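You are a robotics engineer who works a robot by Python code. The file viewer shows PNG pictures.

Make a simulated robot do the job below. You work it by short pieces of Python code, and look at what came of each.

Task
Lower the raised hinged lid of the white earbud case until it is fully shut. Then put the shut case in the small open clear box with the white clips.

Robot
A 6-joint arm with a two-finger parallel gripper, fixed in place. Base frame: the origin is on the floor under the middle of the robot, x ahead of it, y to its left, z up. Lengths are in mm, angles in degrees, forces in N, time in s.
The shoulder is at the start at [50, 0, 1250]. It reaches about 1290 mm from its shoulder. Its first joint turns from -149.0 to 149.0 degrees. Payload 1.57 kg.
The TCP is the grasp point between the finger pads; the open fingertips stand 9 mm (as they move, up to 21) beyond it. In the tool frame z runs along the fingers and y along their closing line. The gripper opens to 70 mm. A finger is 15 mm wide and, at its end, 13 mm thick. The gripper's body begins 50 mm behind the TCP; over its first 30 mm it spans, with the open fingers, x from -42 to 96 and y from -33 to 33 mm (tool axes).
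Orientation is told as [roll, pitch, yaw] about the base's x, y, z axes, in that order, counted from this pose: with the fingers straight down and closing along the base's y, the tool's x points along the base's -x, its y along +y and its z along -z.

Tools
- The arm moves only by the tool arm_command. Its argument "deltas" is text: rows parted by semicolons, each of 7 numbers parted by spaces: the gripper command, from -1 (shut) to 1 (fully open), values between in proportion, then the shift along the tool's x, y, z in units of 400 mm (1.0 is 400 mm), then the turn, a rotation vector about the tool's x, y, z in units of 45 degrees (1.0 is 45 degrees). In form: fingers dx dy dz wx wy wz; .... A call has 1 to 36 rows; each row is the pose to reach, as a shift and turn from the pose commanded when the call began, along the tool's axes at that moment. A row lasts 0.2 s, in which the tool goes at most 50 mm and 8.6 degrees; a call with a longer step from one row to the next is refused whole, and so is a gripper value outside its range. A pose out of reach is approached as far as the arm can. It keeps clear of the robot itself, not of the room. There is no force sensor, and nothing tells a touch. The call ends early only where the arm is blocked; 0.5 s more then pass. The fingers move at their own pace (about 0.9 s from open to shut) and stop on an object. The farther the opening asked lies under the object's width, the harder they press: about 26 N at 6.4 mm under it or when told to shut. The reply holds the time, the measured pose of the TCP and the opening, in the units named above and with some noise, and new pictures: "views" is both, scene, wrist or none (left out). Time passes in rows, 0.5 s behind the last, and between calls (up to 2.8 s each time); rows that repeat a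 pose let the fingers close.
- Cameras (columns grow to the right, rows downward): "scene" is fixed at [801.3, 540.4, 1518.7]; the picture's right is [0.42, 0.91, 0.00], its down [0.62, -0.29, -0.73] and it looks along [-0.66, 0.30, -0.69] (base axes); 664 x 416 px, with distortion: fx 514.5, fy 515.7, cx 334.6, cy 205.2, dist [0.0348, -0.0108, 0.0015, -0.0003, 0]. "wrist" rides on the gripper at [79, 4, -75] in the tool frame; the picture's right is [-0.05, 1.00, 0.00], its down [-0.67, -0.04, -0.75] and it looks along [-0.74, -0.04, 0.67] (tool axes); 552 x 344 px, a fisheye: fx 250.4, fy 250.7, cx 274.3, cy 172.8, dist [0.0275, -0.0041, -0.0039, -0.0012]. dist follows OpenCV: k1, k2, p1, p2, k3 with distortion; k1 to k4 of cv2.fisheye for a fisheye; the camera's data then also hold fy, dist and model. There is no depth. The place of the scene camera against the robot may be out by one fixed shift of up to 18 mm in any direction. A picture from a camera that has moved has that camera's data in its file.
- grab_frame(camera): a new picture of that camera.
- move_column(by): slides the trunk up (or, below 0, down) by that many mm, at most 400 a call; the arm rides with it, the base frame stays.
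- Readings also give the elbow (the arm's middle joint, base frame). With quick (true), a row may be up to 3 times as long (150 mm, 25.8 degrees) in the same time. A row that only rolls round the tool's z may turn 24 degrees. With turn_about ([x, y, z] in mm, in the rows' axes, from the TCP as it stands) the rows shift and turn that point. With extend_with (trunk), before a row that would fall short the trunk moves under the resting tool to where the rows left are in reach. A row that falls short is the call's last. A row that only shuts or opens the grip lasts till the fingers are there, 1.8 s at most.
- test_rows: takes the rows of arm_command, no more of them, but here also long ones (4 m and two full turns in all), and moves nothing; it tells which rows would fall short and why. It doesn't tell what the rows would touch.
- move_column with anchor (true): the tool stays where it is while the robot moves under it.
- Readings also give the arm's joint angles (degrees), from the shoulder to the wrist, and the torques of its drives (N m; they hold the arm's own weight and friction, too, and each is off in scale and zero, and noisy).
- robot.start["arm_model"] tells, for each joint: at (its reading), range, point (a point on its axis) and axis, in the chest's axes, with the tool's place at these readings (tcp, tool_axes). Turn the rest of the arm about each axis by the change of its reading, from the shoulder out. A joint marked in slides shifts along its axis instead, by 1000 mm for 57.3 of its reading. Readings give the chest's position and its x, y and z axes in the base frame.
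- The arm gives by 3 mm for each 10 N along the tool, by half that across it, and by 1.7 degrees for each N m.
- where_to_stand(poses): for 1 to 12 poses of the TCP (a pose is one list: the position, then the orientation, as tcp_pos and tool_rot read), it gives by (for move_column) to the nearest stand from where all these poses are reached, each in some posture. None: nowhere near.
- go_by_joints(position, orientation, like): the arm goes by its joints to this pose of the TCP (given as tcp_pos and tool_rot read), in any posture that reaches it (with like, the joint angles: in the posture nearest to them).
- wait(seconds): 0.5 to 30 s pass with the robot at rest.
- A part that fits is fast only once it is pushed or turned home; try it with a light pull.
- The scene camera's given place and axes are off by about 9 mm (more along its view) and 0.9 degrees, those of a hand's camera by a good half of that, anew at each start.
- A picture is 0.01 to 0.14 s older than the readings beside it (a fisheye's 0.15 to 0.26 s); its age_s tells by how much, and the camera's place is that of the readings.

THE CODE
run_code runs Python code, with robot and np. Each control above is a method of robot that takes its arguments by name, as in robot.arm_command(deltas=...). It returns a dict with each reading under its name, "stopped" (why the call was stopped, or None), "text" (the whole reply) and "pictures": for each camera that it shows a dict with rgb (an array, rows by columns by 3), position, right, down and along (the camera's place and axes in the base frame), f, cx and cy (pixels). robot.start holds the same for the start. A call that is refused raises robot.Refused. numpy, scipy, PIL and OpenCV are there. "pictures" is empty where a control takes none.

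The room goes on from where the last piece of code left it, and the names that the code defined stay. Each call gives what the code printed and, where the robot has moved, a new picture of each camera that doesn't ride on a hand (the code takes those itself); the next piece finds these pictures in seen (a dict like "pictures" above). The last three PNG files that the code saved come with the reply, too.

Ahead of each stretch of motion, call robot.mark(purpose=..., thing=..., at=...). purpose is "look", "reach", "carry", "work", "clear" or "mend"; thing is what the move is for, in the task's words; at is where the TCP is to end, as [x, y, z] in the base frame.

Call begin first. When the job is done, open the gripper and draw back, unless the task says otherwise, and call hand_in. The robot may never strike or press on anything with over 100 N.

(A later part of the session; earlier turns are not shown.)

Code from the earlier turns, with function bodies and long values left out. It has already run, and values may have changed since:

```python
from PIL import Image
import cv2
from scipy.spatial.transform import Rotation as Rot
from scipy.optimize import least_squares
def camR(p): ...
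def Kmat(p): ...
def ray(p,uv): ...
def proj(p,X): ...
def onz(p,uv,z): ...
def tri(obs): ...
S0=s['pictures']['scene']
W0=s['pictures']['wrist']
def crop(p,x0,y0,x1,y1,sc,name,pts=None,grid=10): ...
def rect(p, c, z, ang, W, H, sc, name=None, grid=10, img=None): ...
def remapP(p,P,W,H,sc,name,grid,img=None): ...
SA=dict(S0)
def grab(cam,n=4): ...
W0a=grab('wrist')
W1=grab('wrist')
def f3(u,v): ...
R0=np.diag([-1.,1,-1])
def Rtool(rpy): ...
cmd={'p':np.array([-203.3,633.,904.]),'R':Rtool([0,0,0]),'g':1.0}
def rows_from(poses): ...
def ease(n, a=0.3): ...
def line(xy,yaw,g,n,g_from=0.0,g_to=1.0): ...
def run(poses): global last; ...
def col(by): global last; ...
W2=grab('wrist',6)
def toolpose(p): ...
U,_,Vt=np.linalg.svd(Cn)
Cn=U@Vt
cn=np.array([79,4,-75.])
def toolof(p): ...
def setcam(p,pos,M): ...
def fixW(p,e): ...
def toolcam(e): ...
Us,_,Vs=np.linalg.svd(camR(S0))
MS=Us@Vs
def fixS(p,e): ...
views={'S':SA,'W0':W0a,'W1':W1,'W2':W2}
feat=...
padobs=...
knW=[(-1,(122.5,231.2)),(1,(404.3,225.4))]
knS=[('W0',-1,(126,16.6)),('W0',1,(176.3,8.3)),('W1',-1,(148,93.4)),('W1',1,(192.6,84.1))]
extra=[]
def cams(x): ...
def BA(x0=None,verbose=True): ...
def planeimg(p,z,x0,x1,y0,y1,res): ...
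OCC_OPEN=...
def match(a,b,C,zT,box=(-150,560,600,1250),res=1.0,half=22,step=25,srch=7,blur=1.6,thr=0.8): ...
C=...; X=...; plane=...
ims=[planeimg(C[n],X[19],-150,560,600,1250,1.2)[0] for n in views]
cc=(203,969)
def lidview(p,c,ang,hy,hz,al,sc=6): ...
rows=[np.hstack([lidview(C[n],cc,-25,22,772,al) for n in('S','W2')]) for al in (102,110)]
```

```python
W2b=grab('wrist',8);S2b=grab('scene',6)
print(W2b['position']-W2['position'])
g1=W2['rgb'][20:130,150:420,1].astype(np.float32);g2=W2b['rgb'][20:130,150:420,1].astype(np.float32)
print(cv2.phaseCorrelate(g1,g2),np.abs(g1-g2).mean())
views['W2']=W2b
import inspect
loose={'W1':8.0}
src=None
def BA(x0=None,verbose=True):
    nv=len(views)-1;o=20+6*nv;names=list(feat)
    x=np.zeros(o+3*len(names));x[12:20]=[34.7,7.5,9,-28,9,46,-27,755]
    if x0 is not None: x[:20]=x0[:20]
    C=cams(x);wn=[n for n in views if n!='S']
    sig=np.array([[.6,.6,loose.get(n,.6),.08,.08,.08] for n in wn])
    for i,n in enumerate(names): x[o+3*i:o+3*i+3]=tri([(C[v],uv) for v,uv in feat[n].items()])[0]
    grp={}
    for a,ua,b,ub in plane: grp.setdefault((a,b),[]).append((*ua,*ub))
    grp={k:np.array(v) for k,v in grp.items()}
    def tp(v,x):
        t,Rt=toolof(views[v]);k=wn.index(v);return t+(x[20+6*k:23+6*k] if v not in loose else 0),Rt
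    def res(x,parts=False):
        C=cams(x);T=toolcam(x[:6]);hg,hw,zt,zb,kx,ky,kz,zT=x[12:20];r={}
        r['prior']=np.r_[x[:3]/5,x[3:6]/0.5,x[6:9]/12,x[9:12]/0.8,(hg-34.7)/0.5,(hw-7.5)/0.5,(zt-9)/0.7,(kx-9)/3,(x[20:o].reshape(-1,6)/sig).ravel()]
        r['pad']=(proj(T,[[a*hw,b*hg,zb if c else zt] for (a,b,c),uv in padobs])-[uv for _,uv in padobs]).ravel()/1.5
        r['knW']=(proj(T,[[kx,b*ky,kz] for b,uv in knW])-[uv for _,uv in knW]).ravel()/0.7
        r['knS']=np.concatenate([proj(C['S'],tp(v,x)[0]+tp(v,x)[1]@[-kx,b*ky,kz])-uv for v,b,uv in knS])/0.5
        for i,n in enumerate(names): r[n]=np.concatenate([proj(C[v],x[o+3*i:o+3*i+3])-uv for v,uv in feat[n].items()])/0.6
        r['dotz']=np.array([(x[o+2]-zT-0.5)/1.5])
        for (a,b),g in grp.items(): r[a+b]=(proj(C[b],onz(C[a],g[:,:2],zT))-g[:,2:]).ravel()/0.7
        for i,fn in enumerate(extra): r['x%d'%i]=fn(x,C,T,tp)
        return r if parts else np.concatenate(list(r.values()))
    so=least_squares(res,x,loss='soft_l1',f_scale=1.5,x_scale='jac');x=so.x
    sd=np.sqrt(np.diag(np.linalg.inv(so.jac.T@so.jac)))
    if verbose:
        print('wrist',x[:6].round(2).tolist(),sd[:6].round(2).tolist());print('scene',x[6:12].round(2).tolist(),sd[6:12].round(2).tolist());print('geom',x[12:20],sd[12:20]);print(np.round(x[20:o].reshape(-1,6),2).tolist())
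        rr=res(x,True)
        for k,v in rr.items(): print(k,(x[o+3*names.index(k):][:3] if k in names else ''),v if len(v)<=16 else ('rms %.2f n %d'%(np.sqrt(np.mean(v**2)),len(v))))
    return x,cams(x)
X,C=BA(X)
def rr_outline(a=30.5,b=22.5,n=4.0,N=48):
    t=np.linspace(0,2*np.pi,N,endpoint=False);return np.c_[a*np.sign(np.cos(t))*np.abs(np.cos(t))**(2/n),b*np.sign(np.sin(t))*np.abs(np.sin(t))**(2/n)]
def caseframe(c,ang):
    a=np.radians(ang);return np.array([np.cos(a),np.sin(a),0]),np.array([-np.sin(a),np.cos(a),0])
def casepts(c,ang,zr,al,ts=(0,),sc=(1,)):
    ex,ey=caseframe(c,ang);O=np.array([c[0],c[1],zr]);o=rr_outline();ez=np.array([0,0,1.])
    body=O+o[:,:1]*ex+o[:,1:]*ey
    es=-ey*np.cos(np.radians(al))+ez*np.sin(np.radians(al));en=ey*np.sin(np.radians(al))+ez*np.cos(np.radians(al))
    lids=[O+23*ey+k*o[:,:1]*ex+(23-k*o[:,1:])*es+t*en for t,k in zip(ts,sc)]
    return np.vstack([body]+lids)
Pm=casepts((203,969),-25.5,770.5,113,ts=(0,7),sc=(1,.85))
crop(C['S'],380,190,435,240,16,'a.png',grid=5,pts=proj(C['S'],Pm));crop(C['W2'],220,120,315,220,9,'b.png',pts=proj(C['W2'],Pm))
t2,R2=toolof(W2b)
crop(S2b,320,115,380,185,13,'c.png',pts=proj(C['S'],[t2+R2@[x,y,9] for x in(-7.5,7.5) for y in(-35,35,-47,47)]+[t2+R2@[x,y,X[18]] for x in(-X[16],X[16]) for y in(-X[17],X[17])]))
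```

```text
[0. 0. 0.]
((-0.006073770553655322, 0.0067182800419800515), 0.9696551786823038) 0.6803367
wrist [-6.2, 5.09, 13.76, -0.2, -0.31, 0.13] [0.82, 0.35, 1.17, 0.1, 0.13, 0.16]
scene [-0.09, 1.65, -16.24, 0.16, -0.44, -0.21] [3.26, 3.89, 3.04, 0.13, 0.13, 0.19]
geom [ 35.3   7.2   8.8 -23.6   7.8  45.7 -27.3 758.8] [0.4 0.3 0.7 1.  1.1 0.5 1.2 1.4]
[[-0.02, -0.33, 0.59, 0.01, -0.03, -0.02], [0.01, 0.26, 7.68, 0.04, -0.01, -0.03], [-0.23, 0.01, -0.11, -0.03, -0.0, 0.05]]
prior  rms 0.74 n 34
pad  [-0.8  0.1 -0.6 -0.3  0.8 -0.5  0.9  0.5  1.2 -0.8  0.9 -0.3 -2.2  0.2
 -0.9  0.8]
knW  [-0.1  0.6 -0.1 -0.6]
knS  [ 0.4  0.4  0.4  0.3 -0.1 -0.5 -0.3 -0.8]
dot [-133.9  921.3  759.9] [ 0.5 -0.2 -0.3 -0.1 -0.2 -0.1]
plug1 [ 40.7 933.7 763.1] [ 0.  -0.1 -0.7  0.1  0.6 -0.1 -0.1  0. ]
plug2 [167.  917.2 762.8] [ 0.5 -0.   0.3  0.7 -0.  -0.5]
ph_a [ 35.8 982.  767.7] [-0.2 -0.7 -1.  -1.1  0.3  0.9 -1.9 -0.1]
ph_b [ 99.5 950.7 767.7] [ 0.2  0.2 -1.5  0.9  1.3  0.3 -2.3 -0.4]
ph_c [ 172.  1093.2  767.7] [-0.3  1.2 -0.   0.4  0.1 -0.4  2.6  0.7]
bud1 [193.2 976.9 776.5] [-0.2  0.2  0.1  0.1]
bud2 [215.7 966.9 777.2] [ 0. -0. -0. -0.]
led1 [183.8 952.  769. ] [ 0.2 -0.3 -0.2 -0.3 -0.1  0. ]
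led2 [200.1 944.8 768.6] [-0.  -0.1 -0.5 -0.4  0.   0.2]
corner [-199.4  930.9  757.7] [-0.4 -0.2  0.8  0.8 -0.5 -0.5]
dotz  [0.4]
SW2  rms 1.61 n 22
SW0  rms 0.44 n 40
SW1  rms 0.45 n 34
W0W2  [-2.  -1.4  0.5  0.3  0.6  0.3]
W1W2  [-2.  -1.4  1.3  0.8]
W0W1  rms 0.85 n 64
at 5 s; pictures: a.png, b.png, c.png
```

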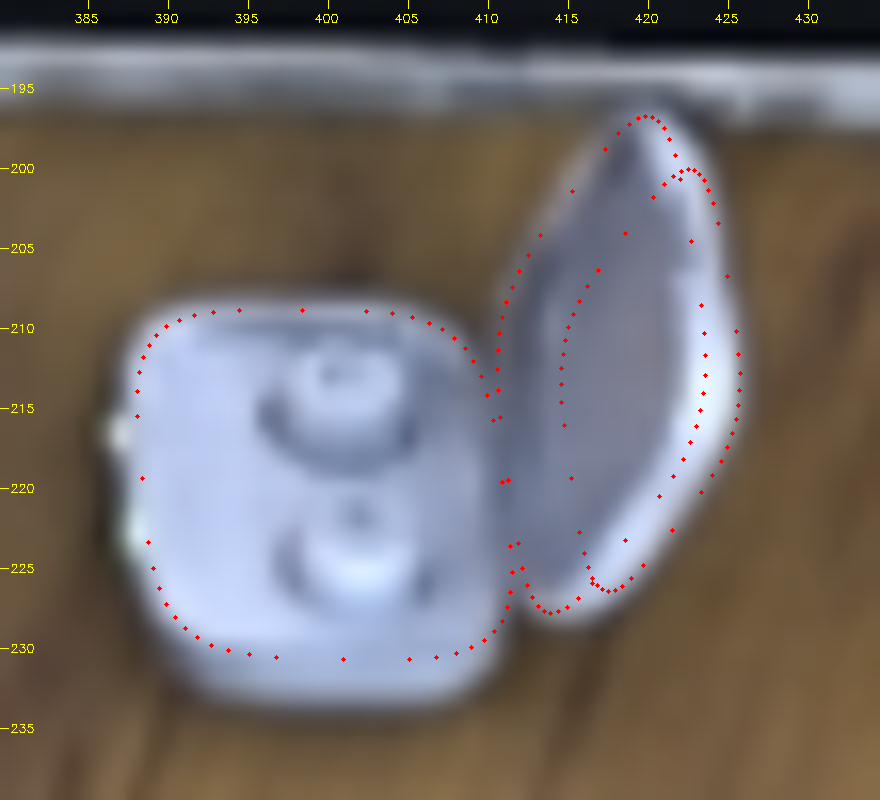

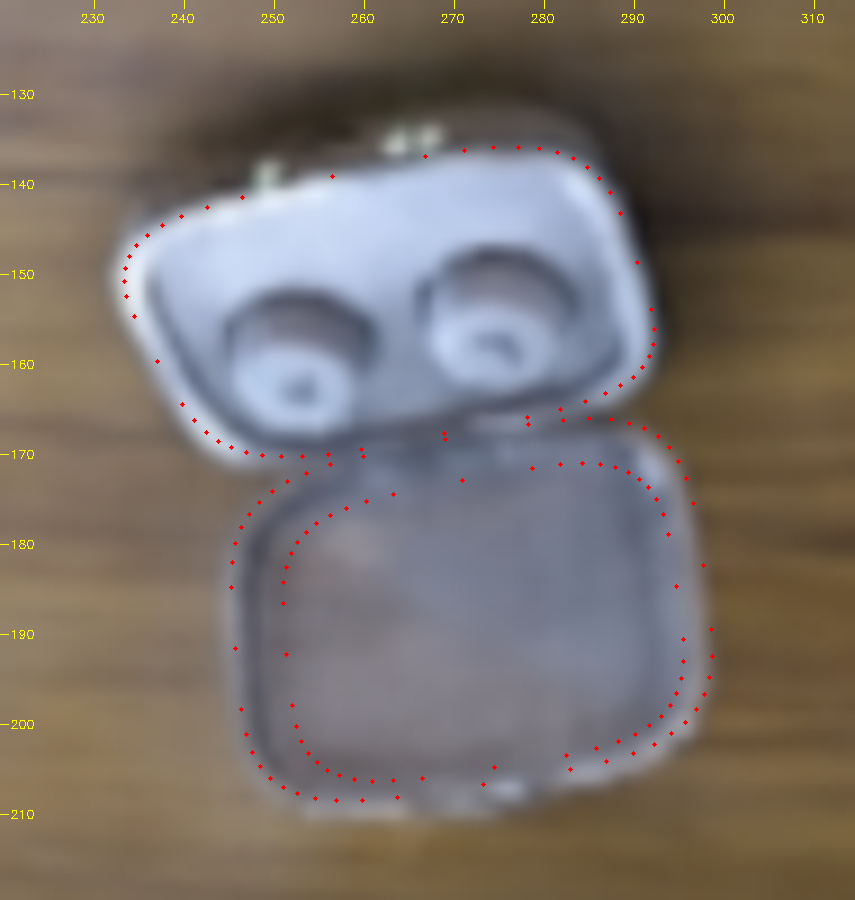

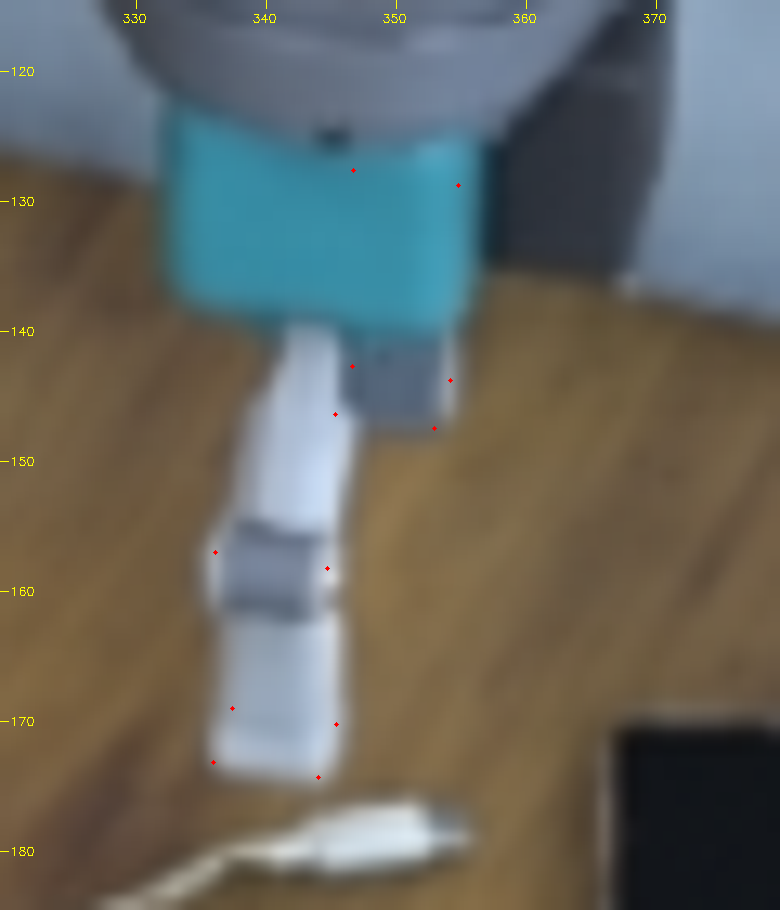

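```python
cc=np.array([203.,969.]);ang=-25.5;ex,ey=caseframe(cc,ang);ex2,ey2=ex[:2],ey[:2]
cmd['p']=np.array([121.0,883.8,904.5]);cmd['R']=Rtool([0,0,52.15]);cmd['g']=1.0
def centre(poses,verbose=True):
    # tilt the path a little so that it stays in the middle of the arm's height band
    p0=cmd['p'];d=np.array([np.linalg.norm(p[0][:2]-p0[:2]) for p in poses]);u=d/max(d.max(),1e-6)
    mk=lambda dz:[(p+np.array([0,0,dz*k]),R,g) for (p,R,g),k in zip(poses,u)]
    dzs=np.arange(-6,6.1,0.5);ok=[dz for dz in dzs if robot.test_rows(deltas=rows_from(mk(dz)))['text'].startswith('every')]
    if verbose: print('band',ok[0] if ok else None,ok[-1] if ok else None,len(ok))
    assert ok
    return mk((ok[0]+ok[-1])/2)
def go(poses):
    z=cmd['p'][2];zz=poses[-1][0][2];r=run(centre(poses));cmd['p'][2]=zz
    assert 'out of reach' not in r['text'] and not r['stopped']
    return r
tgt=cc+62*ey2
robot.mark(purpose='reach',thing='lid of the earbud case',at=[float(tgt[0]),float(tgt[1]),819.5])
r=go(line(tgt,90+ang,-1,8,0,0.6))
W3=grab('wrist',6);S3=grab('scene',4)
print(toolof(W3)[0])
Image.fromarray(W3['rgb']).resize((1656,1032),Image.BICUBIC).save('w.png')
t3,R3=toolof(W3)
crop(S3,370,130,470,245,9,'a.png',pts=proj(C['S'],[t3+R3@[x,y,21] for x in(-7.5,7.5) for y in(-12,0,12)]))
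```

```text
band 0.0 4.0 9
t: 7.1
tcp_pos: [227.9, 1023.7, 903.6]
tool_rot: [0.2, 0.2, 64.3]
opening: 0.1
joint angles: [-80.1, 0.0, 15.9, 16.1, 0.2, -90.1, 15.8]
joint torques: [-1.08, -0.02, -0.14, 0.03, -0.07, 0.1, 0.03]
elbow: [212.6, 924.1, 1088.5]
joints allow a turn about the tool's z of: [150.0, -180.0]
trunk travel left (down, up): [-585.0, 385.0]
chest position: [0.2, 0.6, 1089.7]
chest axes: [[1.0, 0.0, 0.0], [0.0, 1.0, -0.0001], [0.0, 0.0001, 1.0]]
stopped None cmd [ 229.7 1025.   906.5]
[ 228.  1023.8  904. ]
at 7 s; pictures: scene, w.png, a.png
```

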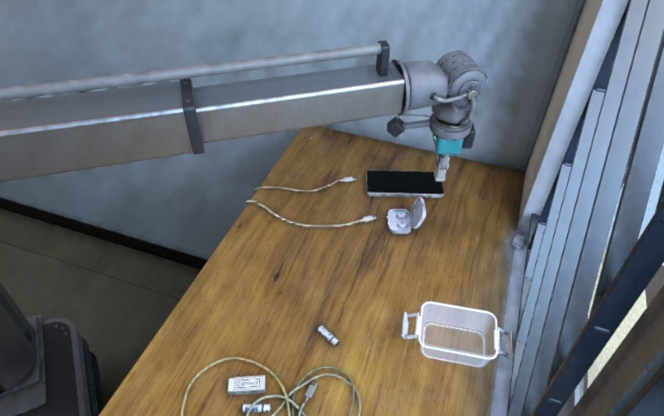

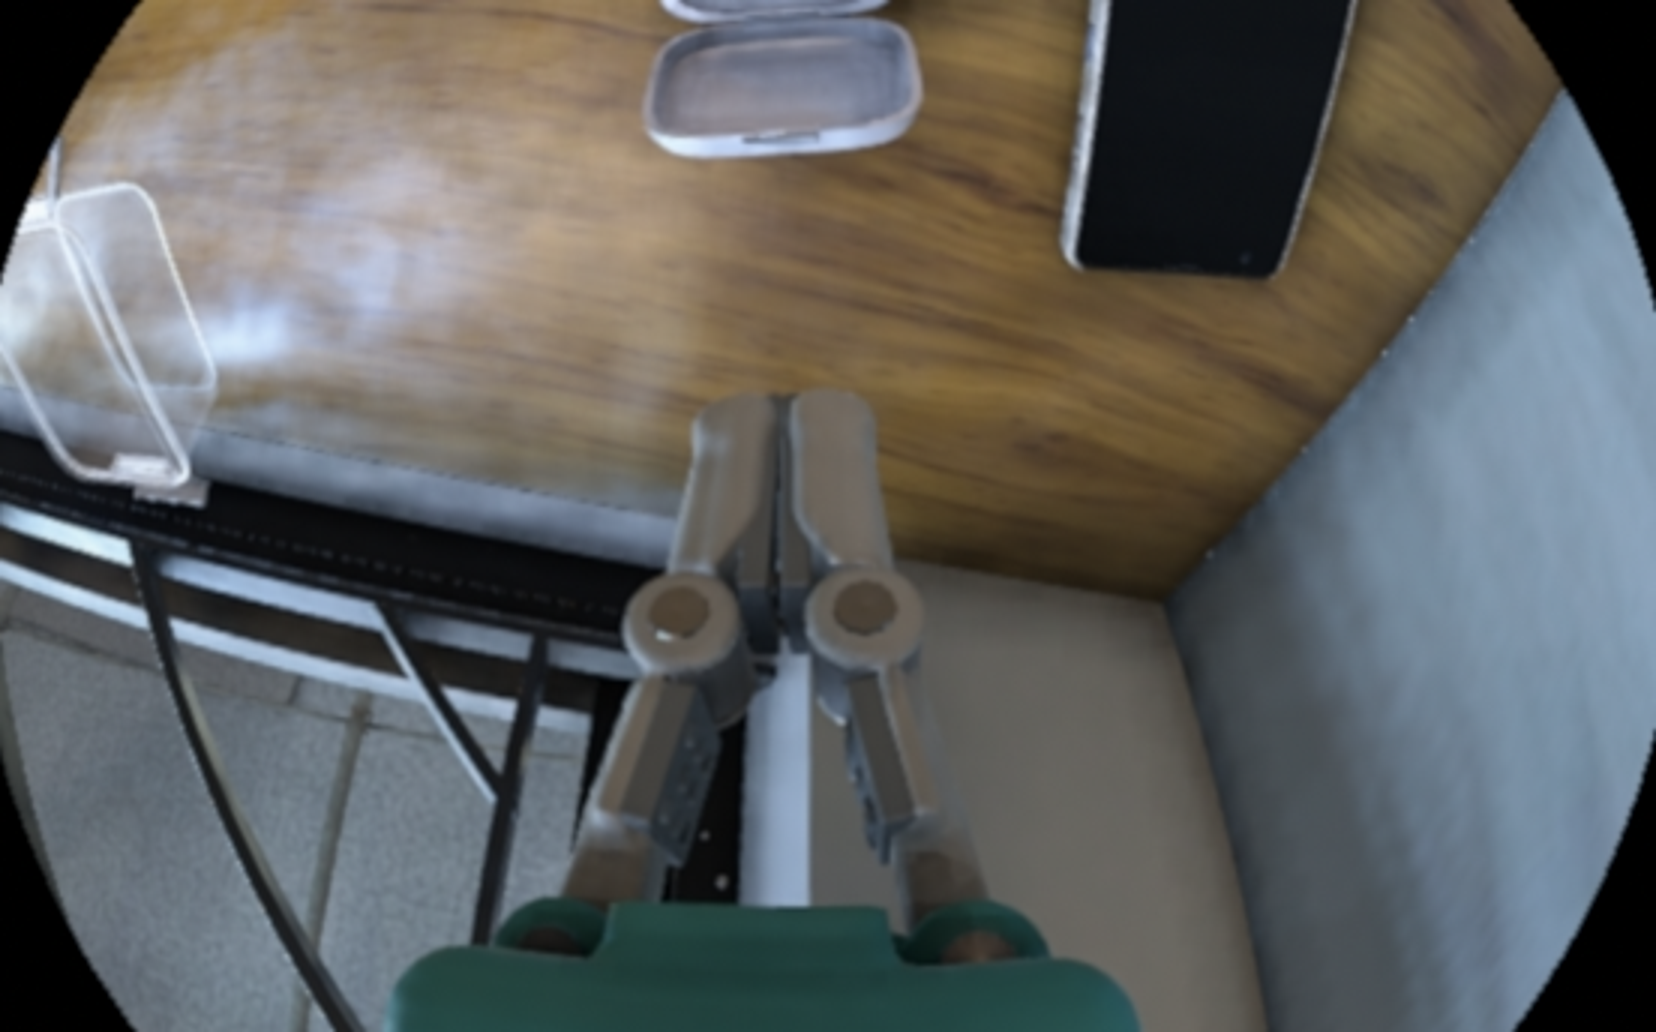

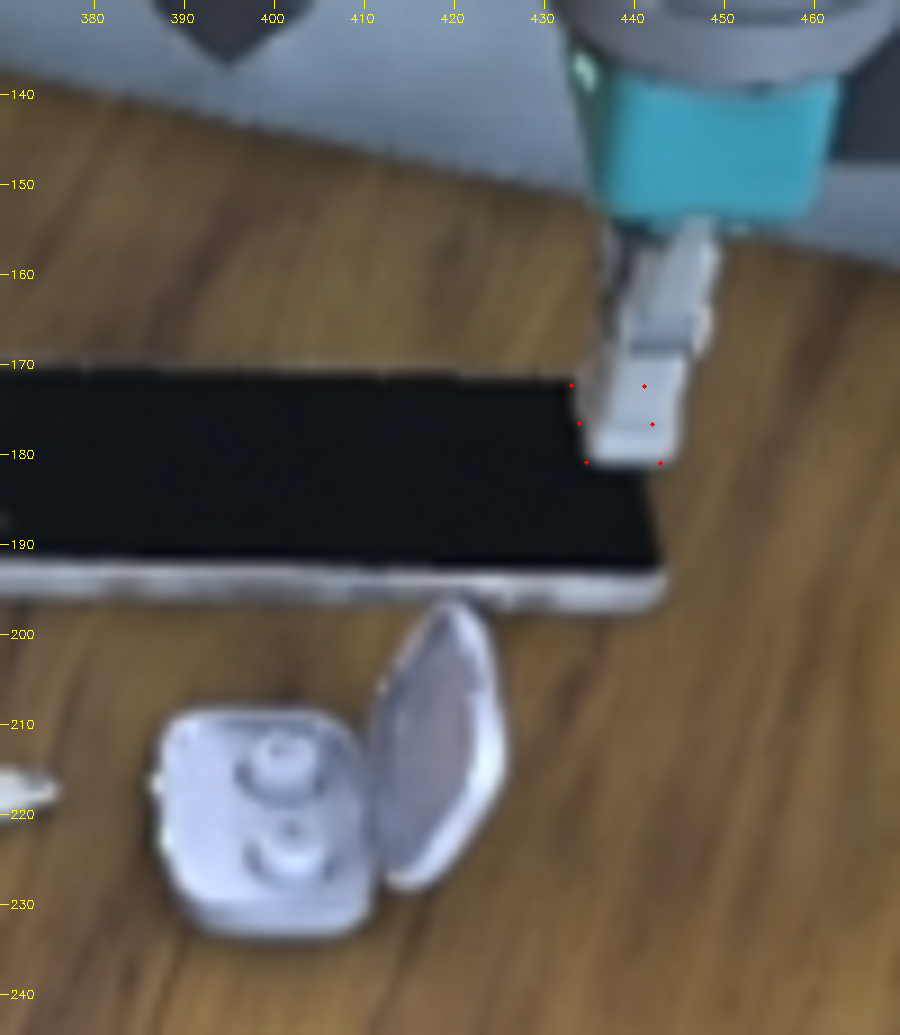

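```python
W3['occ']=[[(225,125),(298,125),(315,200),(380,344),(125,344),(200,200)]]
views['W3']=W3
feat['ph_c']['W3']=f3(1076,270)
feat['ph_d']={'S':(439.5,171.8),'W0':(472.5,159.3),'W3':f3(1280,280)}
feat['notch']={'W2':(272.3,208.3),'W3':f3(781,136)}
C=cams(np.r_[X[:38],np.zeros(6)])
plane=[]
for a,b in(('S','W2'),('S','W0'),('S','W1'),('W0','W1'),('S','W3'),('W2','W3')): plane+=match(a,b,C,X[19],blur=2.0 if a!='W2' else 1.3,thr=0.75,step=18,half=18)
X,C=BA(X)
T=toolcam(X[:6])
def onx(T,uv,x):
    d=ray(T,uv);return T['position']+d*(x-T['position'][0])/d[0]
print('tip',onx(T,f3(782,395),7.3),'knuckles',onx(T,f3(679,610),X[16]),onx(T,f3(864,606),X[16]))
print('open tip',onx(T,(173,153.7),7.3),onx(T,(351,145),7.3))
Pm=casepts((203,969),-25.5,770.5,113,ts=(0,7),sc=(1,.9))
crop(C['W3'],200,0,320,70,9,'a.png',pts=proj(C['W3'],Pm))
```

```text
S W2 49 [-0.5  0.6] [1.  1.1]
S W0 53 [-0.6  0.3] [1.2 0.8]
S W1 43 [-0.2 -0. ] [0.8 0.9]
W0 W1 77 [-0.1  0.4] [1.3 1.6]
S W3 14 [-0.6  0.8] [1.1 1.2]
W2 W3 5 [0.1 0.2] [0.6 0.5]
wrist [-6.25, 5.11, 14.08, -0.15, -0.41, 0.13] [0.72, 0.29, 1.11, 0.08, 0.08, 0.13]
scene [-1.9, 4.39, -10.02, 0.02, -0.76, -0.13] [2.13, 2.64, 1.98, 0.08, 0.07, 0.13]
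geom [ 35.3   7.2   8.8 -23.5   7.8  45.7 -27.1 758.2] [0.4 0.3 0.7 1.  1.1 0.5 1.2 1.2]
[[-0.06, -0.31, 0.71, -0.01, -0.04, 0.02], [-0.07, 0.26, 7.93, 0.01, 0.01, -0.08], [-0.02, 0.23, -0.37, -0.0, 0.07, 0.02], [-0.12, -0.21, 0.24, 0.01, -0.05, 0.03]]
prior  rms 0.73 n 40
pad  [-0.8  0.1 -0.6 -0.4  0.8 -0.5  0.9  0.4  1.3 -0.7  1.  -0.3 -2.1  0.3
 -0.9  0.8]
knW  [-0.1  0.4  0.  -0.4]
knS  [ 0.3  0.8  0.2  0.6  0.  -0.6 -0.4 -1.1]
dot [-133.2  921.2  759.3] [ 0.5 -0.3 -0.2 -0.1 -0.2 -0.1]
plug1 [ 41.2 934.  763. ] [-0.1 -0.2 -0.5  0.   1.2 -0.1 -0.3 -0.1]
plug2 [167.3 917.6 762.8] [ 0.2  0.1  0.6  0.4 -0.1 -0.3]
ph_a [ 36.3 982.2 767.6] [-0.3 -0.8 -0.8 -1.1  0.2  0.9 -1.4 -0.1]
ph_b [100.  951.  767.6] [-0.   0.3 -1.3  0.8  1.1  0.4 -1.8 -0.5]
ph_c [ 172.6 1094.7  767.5] [ 0.2  1.3  0.6  0.4  0.5  0.3  3.6  0.5 -0.4 -0.8]
bud1 [193.6 977.4 776.3] [-0.5  0.5  0.2  0.3]
bud2 [216.  967.5 777. ] [-0.3  0.3  0.1  0.2]
led1 [184.2 952.4 768.9] [-0.1 -0.1  0.  -0.5 -0.1  0.2]
led2 [200.5 945.2 768.5] [-0.4  0.1 -0.3 -0.7  0.   0.4]
corner [-198.7  930.9  756.9] [-0.3 -0.4  0.8  0.9 -0.7 -0.6]
ph_d [ 107.1 1127.   767.8] [-0.5 -1.2  0.9 -0.3 -0.8 -0.1]
notch [ 220.7 1004.6  815.2] [ 0.2  0.  -0.1 -0. ]
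dotz  [0.4]
SW2  rms 0.94 n 98
SW0  rms 0.52 n 106
SW1  rms 0.60 n 86
W0W1  rms 0.87 n 154
SW3  rms 1.16 n 28
W2W3  [ 0.7  0.6 -0.9  0.1 -0.2 -0.3  0.8 -0.   0.8  0.3]
tip [ 7.3 -0.1 20.2] knuckles [  7.8  -9.9 -15.6] [  7.8   9.9 -15.8]
open tip [  7.3 -36.    9.6] [ 7.3 35.8  9.8]
at 7 s; pictures: a.png
```

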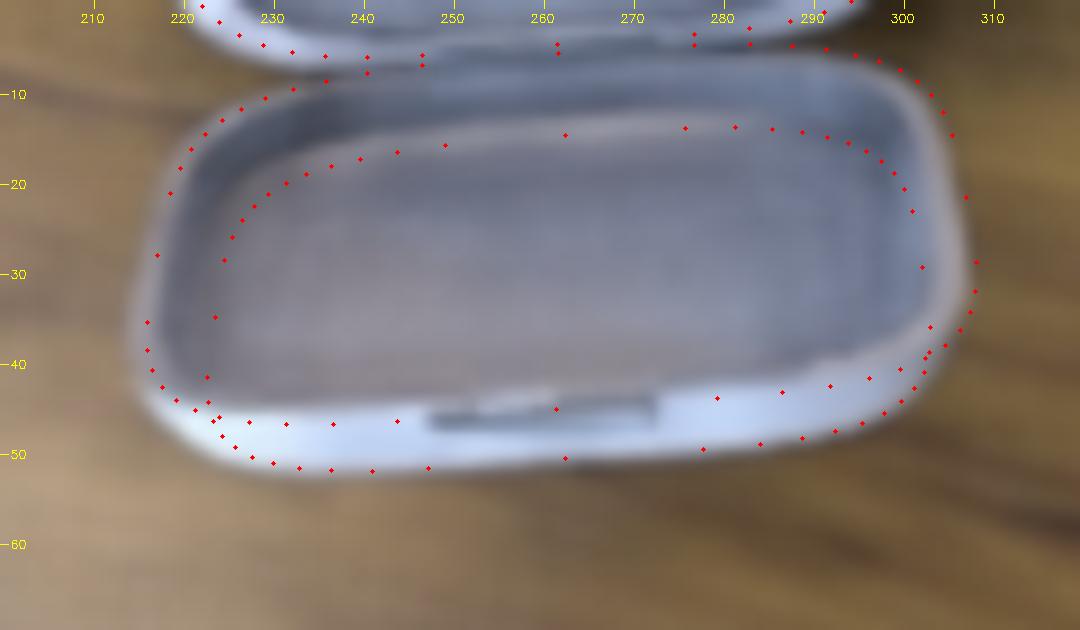

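```python
cmd['p']=np.array([228.2,1023.8,903.8]);cmd['R']=Rtool([0,0,64.4])
col(-85)
tgt=cc+32*ey2
robot.mark(purpose='work',thing='lid of the earbud case',at=[float(tgt[0]),float(tgt[1]),819])
r=go(line(tgt,90+ang,-1,5))
W4=grab('wrist',3);S4=grab('scene',4)
print(toolof(W4)[0])
W4c=fixW(W4,X[:6])
Pm=casepts(cc,ang,770.5,80,ts=(0,),sc=(1,))
crop(W4c,170,20,350,200,5,'a.png',pts=proj(W4c,Pm[:48]))
crop(setcam(S4,C['S']['position'],camR(C['S'])),370,165,450,245,11,'b.png',pts=proj(C['S'],Pm[:48]))
```

```text
t: 8.6
tcp_pos: [225.8, 1023.0, 817.9]
tool_rot: [0.2, 0.1, 64.8]
opening: 0.1
joint angles: [-80.2, 0.0, 15.9, 16.1, 0.2, -90.1, 15.3]
joint torques: [-0.02, -0.05, -0.5, 0.08, 0.01, 0.01, -0.02]
elbow: [210.3, 924.2, 1005.4]
trunk travel left (down, up): [-500.0, 470.0]
chest position: [-0.7, -0.5, 1005.1]
chest axes: [[1.0, 0.0, 0.0], [0.0, 1.0, -0.0001], [0.0, 0.0001, 1.0]]
stopped None cmd [ 228.2 1023.8  818.8]
band -2.0 2.5 10
t: 10.0
tcp_pos: [216.1, 998.2, 818.7]
tool_rot: [0.2, 0.1, 64.8]
opening: 0.1
joint angles: [-80.5, 0.0, 15.1, 15.3, 0.2, -90.0, 15.8]
joint torques: [0.73, -0.02, -0.05, 0.07, 0.02, -0.07, -0.05]
elbow: [201.3, 900.0, 1004.0]
joints allow a turn about the tool's z of: [150.0, -180.0]
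trunk travel left (down, up): [-500.0, 470.0]
chest position: [-1.0, -0.4, 1004.2]
chest axes: [[1.0, 0.0, 0.0], [0.0, 1.0, -0.0001], [0.0, 0.0001, 1.0]]
stopped None cmd [216.8 997.9 819. ]
[214.3 998.5 819.1]
at 10 s; pictures: scene, a.png, b.png
```

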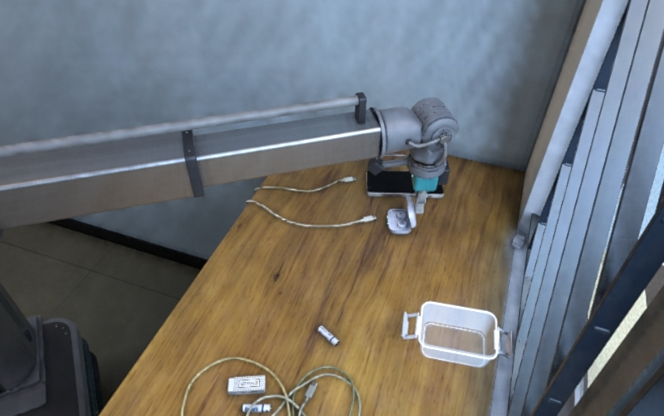

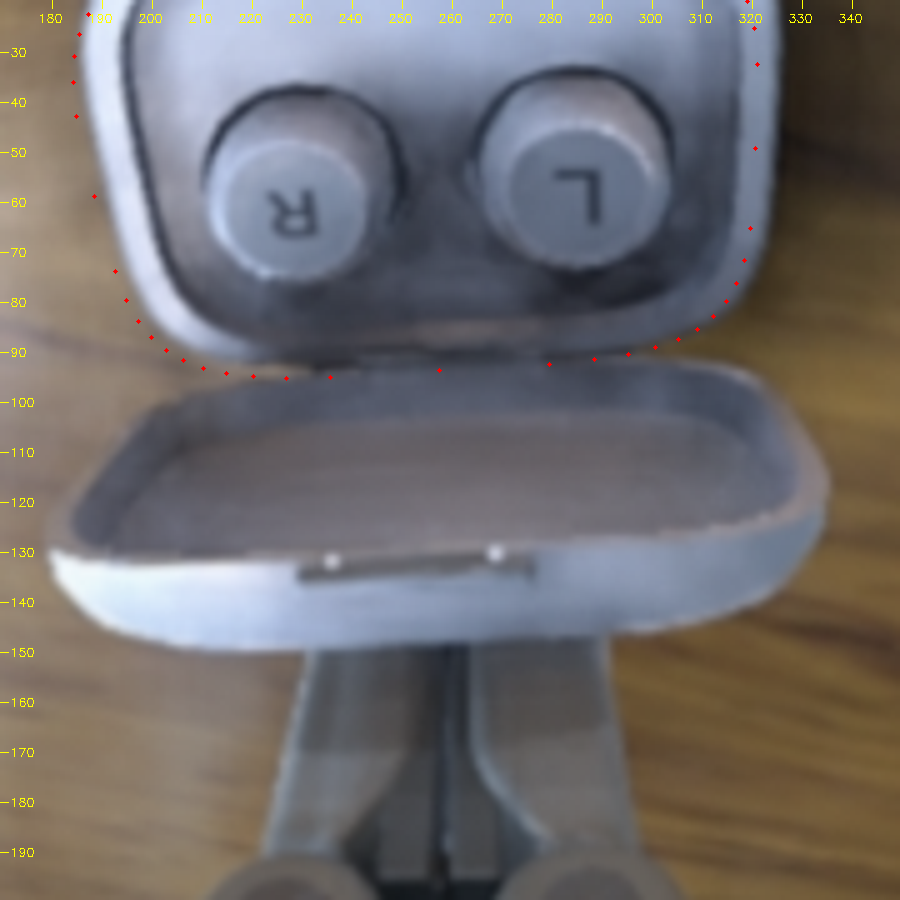

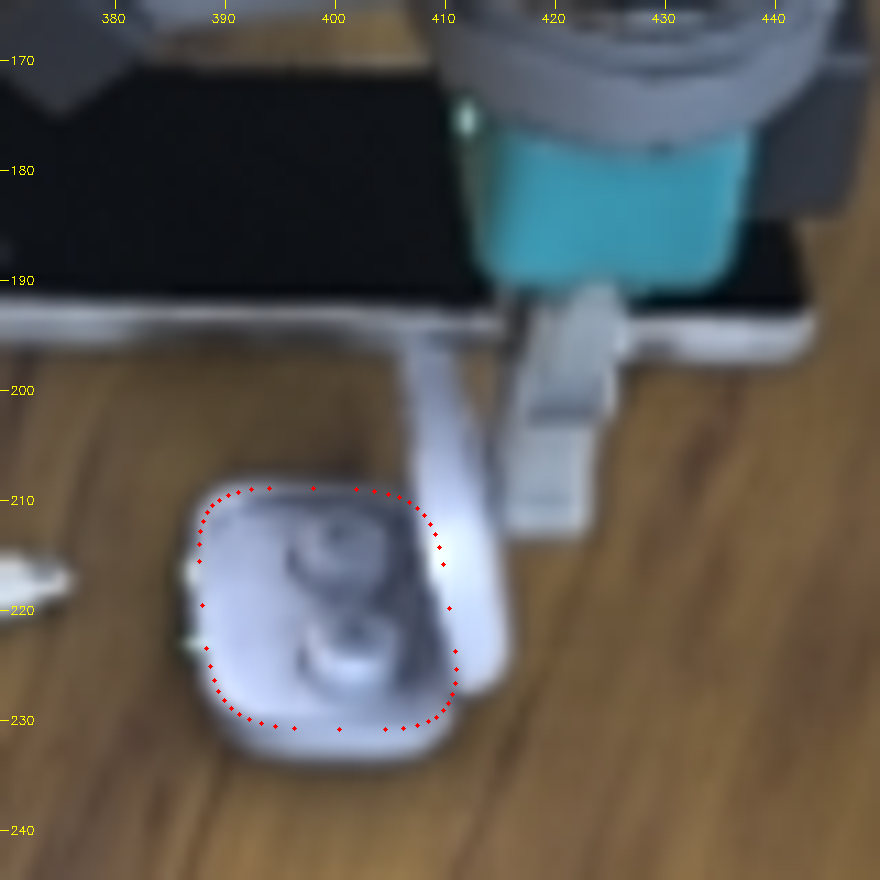

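```python
tgt=cc-3*ey2+0.5*ex2
robot.mark(purpose='work',thing='lid of the earbud case',at=[float(tgt[0]),float(tgt[1]),819])
r=go(line(tgt,90+ang,-1,6))
W5=grab('wrist',3);S5=grab('scene',4)
print(toolof(W5)[0])
W5c=fixW(W5,X[:6])
def SC(S): return setcam(S,C['S']['position'],camR(C['S']))
crop(W5c,160,40,360,220,5,'a.png',pts=proj(W5c,Pm[:48]))
crop(SC(S5),365,165,445,245,11,'b.png',pts=proj(C['S'],Pm[:48]))
```

```text
band -2.0 2.5 10
t: 11.5
tcp_pos: [202.6, 965.3, 817.7]
tool_rot: [0.2, 0.1, 64.8]
opening: 0.1
joint angles: [-81.0, 0.0, 14.1, 14.4, 0.2, -90.0, 16.2]
joint torques: [-0.37, -0.01, 0.33, 0.39, 0.04, -0.05, -0.02]
elbow: [191.4, 867.7, 1008.1]
joints allow a turn about the tool's z of: [150.0, -180.0]
trunk travel left (down, up): [-500.0, 470.0]
chest position: [-1.0, -0.4, 1004.2]
chest axes: [[1.0, 0.0, 0.0001], [0.0, 1.0, -0.0001], [-0.0001, 0.0001, 1.0]]
stopped None cmd [202.2 966.1 819. ]
[201.6 967.2 819.5]
at 12 s; pictures: scene, a.png, b.png
```

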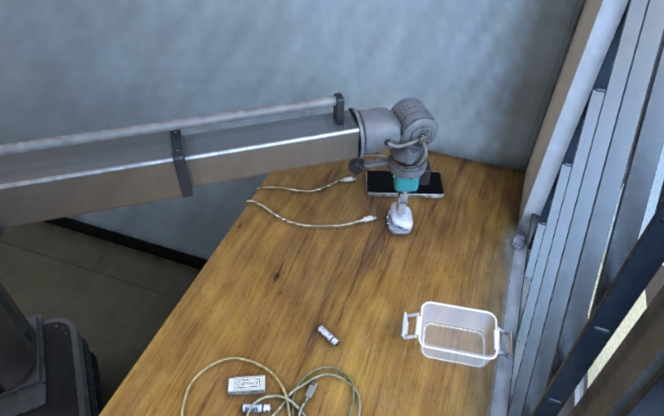

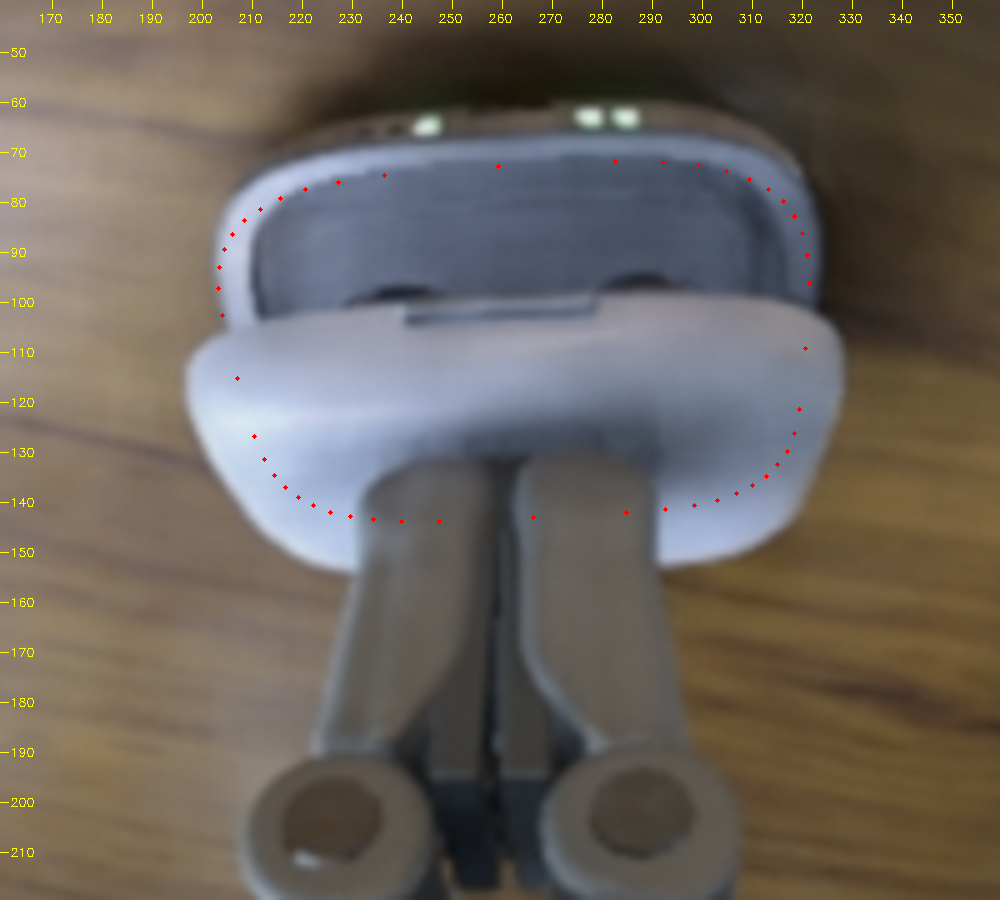

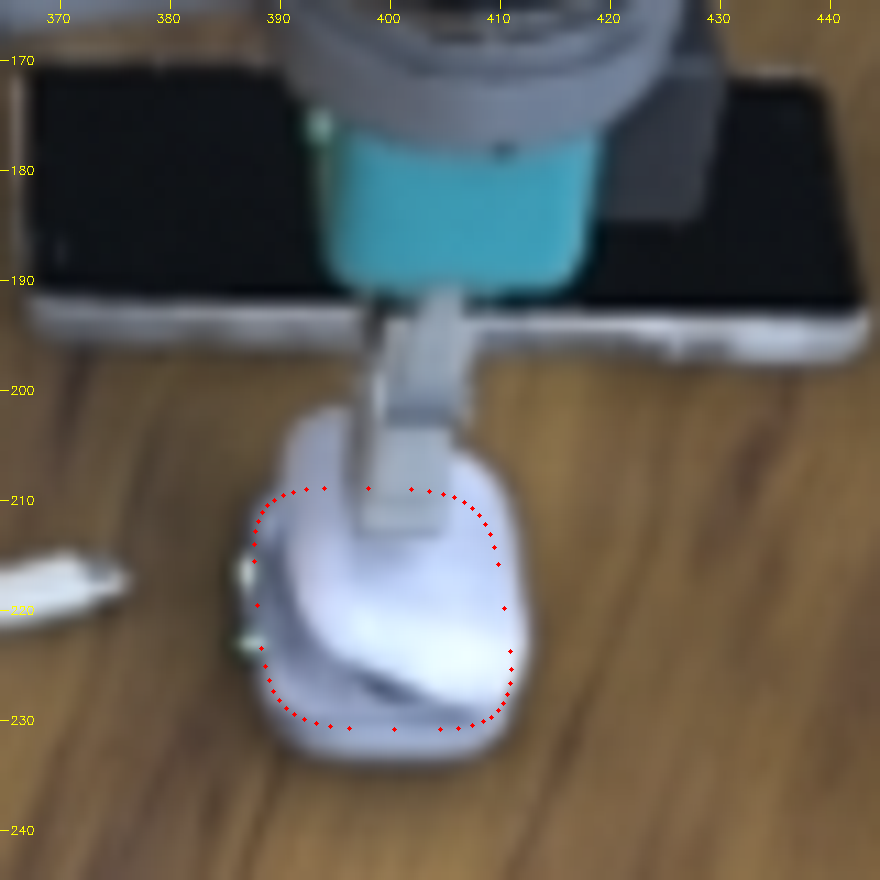

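```python
def loc(P): return np.array([(P[:2]-cc)@ex2,(P[:2]-cc)@ey2,P[2]])
print('led',loc(onz(W5c,(281.3,63),768.7)),loc(onz(W5c,(245,64.8),768.7)),loc(np.array([184.2,952.4,768.9])),loc(np.array([200.5,945.2,768.5])))
for al in (24,27,30,33):
    P=np.r_[cc,771]+ey*(21.5-46*np.cos(np.radians(al)))+np.array([0,0,46*np.sin(np.radians(al))]);print(al,proj(W5c,P))
robot.mark(purpose='work',thing='lid of the earbud case',at=[202,966,799])
r=col(-20)
```

```text
led [-10.6 -26.2 768.7] [  6.5 -26.4 768.7] [ -9.8 -23.1 768.9] [  8.  -22.6 768.5]
24 [257.8  96.8]
27 [257.8 101.6]
30 [257.8 106.7]
33 [257.9 112.1]
t: 12.3
tcp_pos: [202.0, 965.5, 802.2]
tool_rot: [0.3, -0.4, 64.8]
opening: 0.1
joint angles: [-81.0, 0.0, 14.2, 14.4, 0.2, -89.8, 16.2]
joint torques: [-0.47, -0.01, -5.99, -4.07, 0.26, -1.13, -0.03]
elbow: [185.8, 866.1, 986.5]
trunk travel left (down, up): [-480.0, 490.0]
chest position: [-0.4, -2.8, 985.5]
chest axes: [[1.0, 0.0, 0.0008], [0.0, 1.0, 0.0034], [-0.0008, -0.0034, 1.0]]
stopped None cmd [202.2 966.1 798.8]
at 12 s; pictures: scene
```

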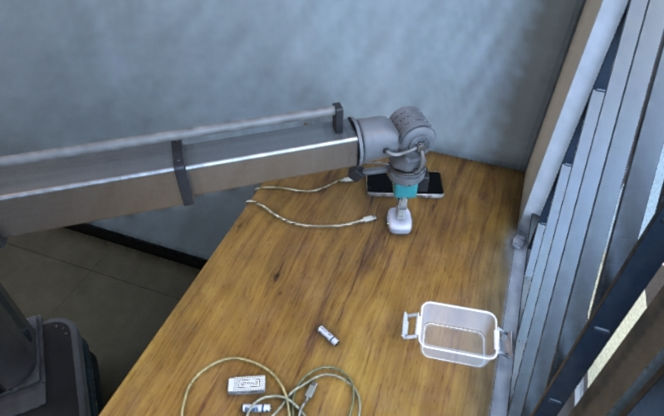

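```python
W6=grab('wrist',4);S6=grab('scene',6)
print(toolof(W6)[0])
W6c=fixW(W6,X[:6])
crop(W6c,160,50,360,210,6,'a.png')
crop(SC(S6),365,175,445,245,12,'b.png')
```

```text
[201.7 968.1 804.5]
at 12 s; pictures: a.png, b.png
```

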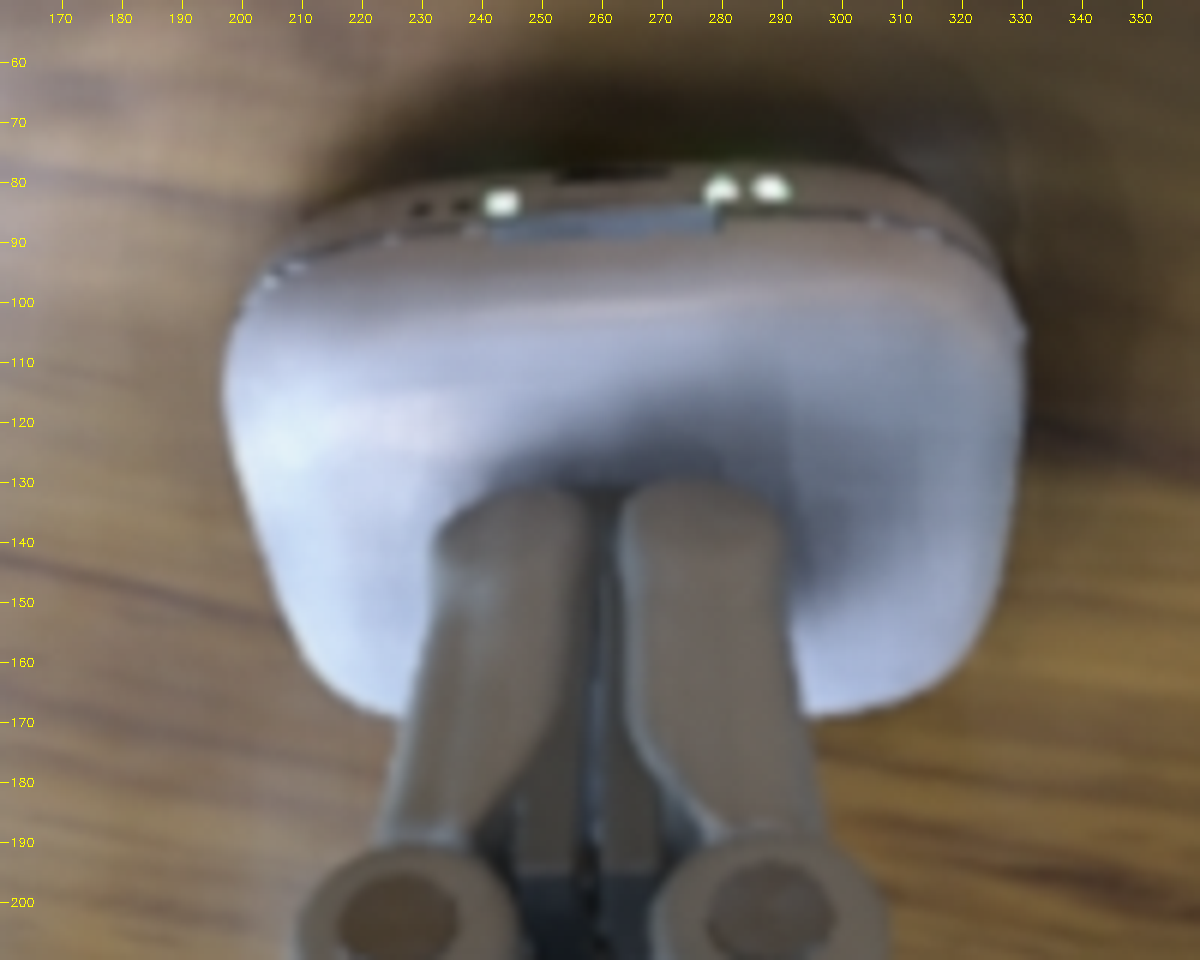

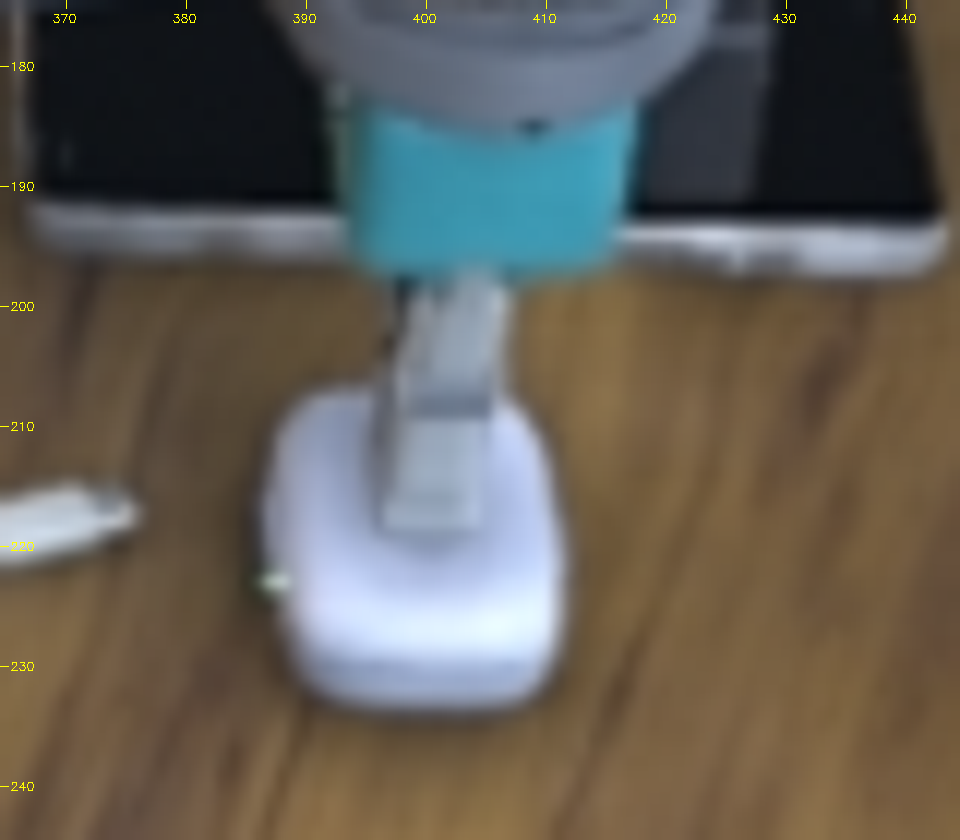

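```python
T=toolcam(X[:6])
def ontz(uv,z):
    d=ray(T,uv);return T['position']+d*(z-T['position'][2])/d[2]
zs=20.4+11.5
for n,uv in dict(front=(260,84.5),l=(197.3,112),r=(330.6,108),fl=(225,89.5),fr=(298,85),led1=(284,81),led2=(243.5,83.5)).items(): print(n,ontz(uv,zs if n[:3]!='led' else zs+2.3))
o=rr_outline(31,23)
def toolcase(x,y,a,z,k=1):
    c,s_=np.cos(np.radians(a)),np.sin(np.radians(a));u,v=o[:,1]*k,o[:,0]*k
    return np.c_[x+c*u-s_*v,y+s_*u+c*v,np.full(len(o),z)]
crop(W6,160,50,360,210,6,'a.png',pts=proj(T,np.vstack([toolcase(-0.5,1.3,0,zs),toolcase(-0.5,1.3,0,zs-7.5,.9)])))
```

```text
front [22.9  0.8 31.9]
l [ 11.6 -29.1  31.9]
r [ 9.8 31.1 31.9]
fl [ 21.8 -14.2  31.9]
fr [21.8 16.4 31.9]
led1 [22.8 10.7 34.2]
led2 [22.7 -6.3 34.2]
at 12 s; pictures: a.png
```

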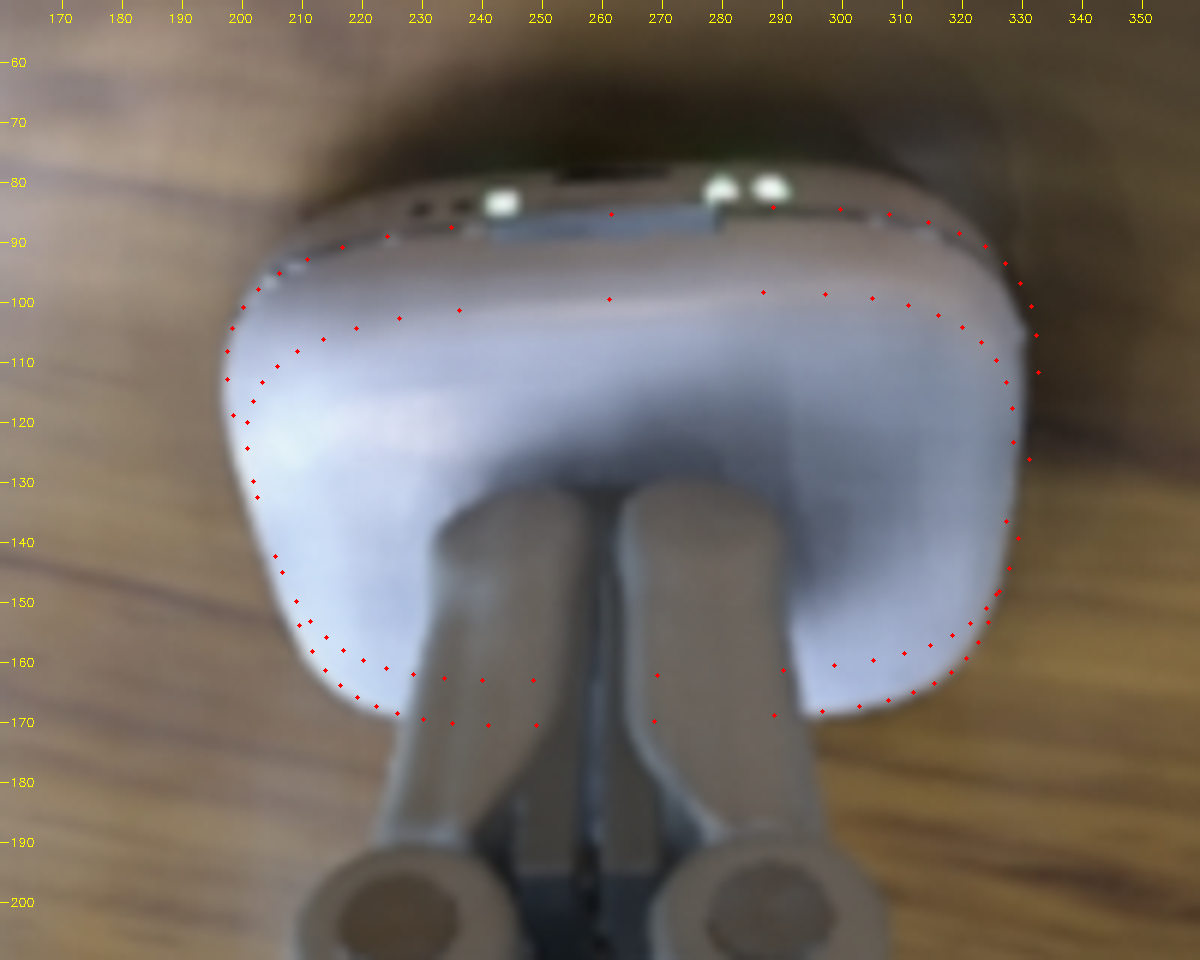

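```python
tgt=cmd['p'][:2]-0.8*ex2
robot.mark(purpose='reach',thing='earbud case',at=[float(tgt[0]),float(tgt[1]),777])
col(9)
p=np.r_[tgt,cmd['p'][2]]
r=run([(p,cmd['R'],1.0)])
W7=grab('wrist',4);S7=grab('scene',6)
print(toolof(W7)[0])
zs=807.8-771
crop(W7,130,50,400,230,4,'a.png',pts=proj(T,toolcase(0,0,0,zs)))
crop(SC(S7),365,175,445,245,12,'b.png')
```

```text
t: 13.1
tcp_pos: [201.9, 966.9, 808.2]
tool_rot: [0.1, 0.1, 64.8]
opening: 0.1
joint angles: [-81.0, 0.0, 14.1, 14.4, 0.2, -90.1, 16.2]
joint torques: [0.27, -0.03, -0.24, 0.01, 0.03, 0.03, -0.02]
elbow: [184.2, 867.9, 994.5]
trunk travel left (down, up): [-489.0, 481.0]
chest position: [-0.0, -0.0, 992.8]
chest axes: [[1.0, 0.0, 0.0], [0.0, 1.0, -0.0003], [0.0, 0.0003, 1.0]]
stopped None cmd [202.2 966.1 807.8]
t: 14.4
tcp_pos: [201.7, 965.1, 808.7]
tool_rot: [0.1, 0.1, 64.8]
opening: 70.0
joint angles: [-81.1, 0.0, 14.1, 14.4, 0.2, -90.1, 16.3]
joint torques: [0.16, 0.0, -0.17, 0.37, 0.01, 0.0, -0.02]
elbow: [187.0, 870.2, 994.8]
joints allow a turn about the tool's z of: [150.0, -180.0]
trunk travel left (down, up): [-489.0, 481.0]
chest position: [-0.6, 0.4, 993.8]
chest axes: [[1.0, 0.0, 0.0], [0.0, 1.0, -0.0001], [0.0, 0.0001, 1.0]]
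stopped None cmd [201.4 966.4 807.8]
[200.7 968.  809.6]
at 14 s; pictures: scene, a.png, b.png
```

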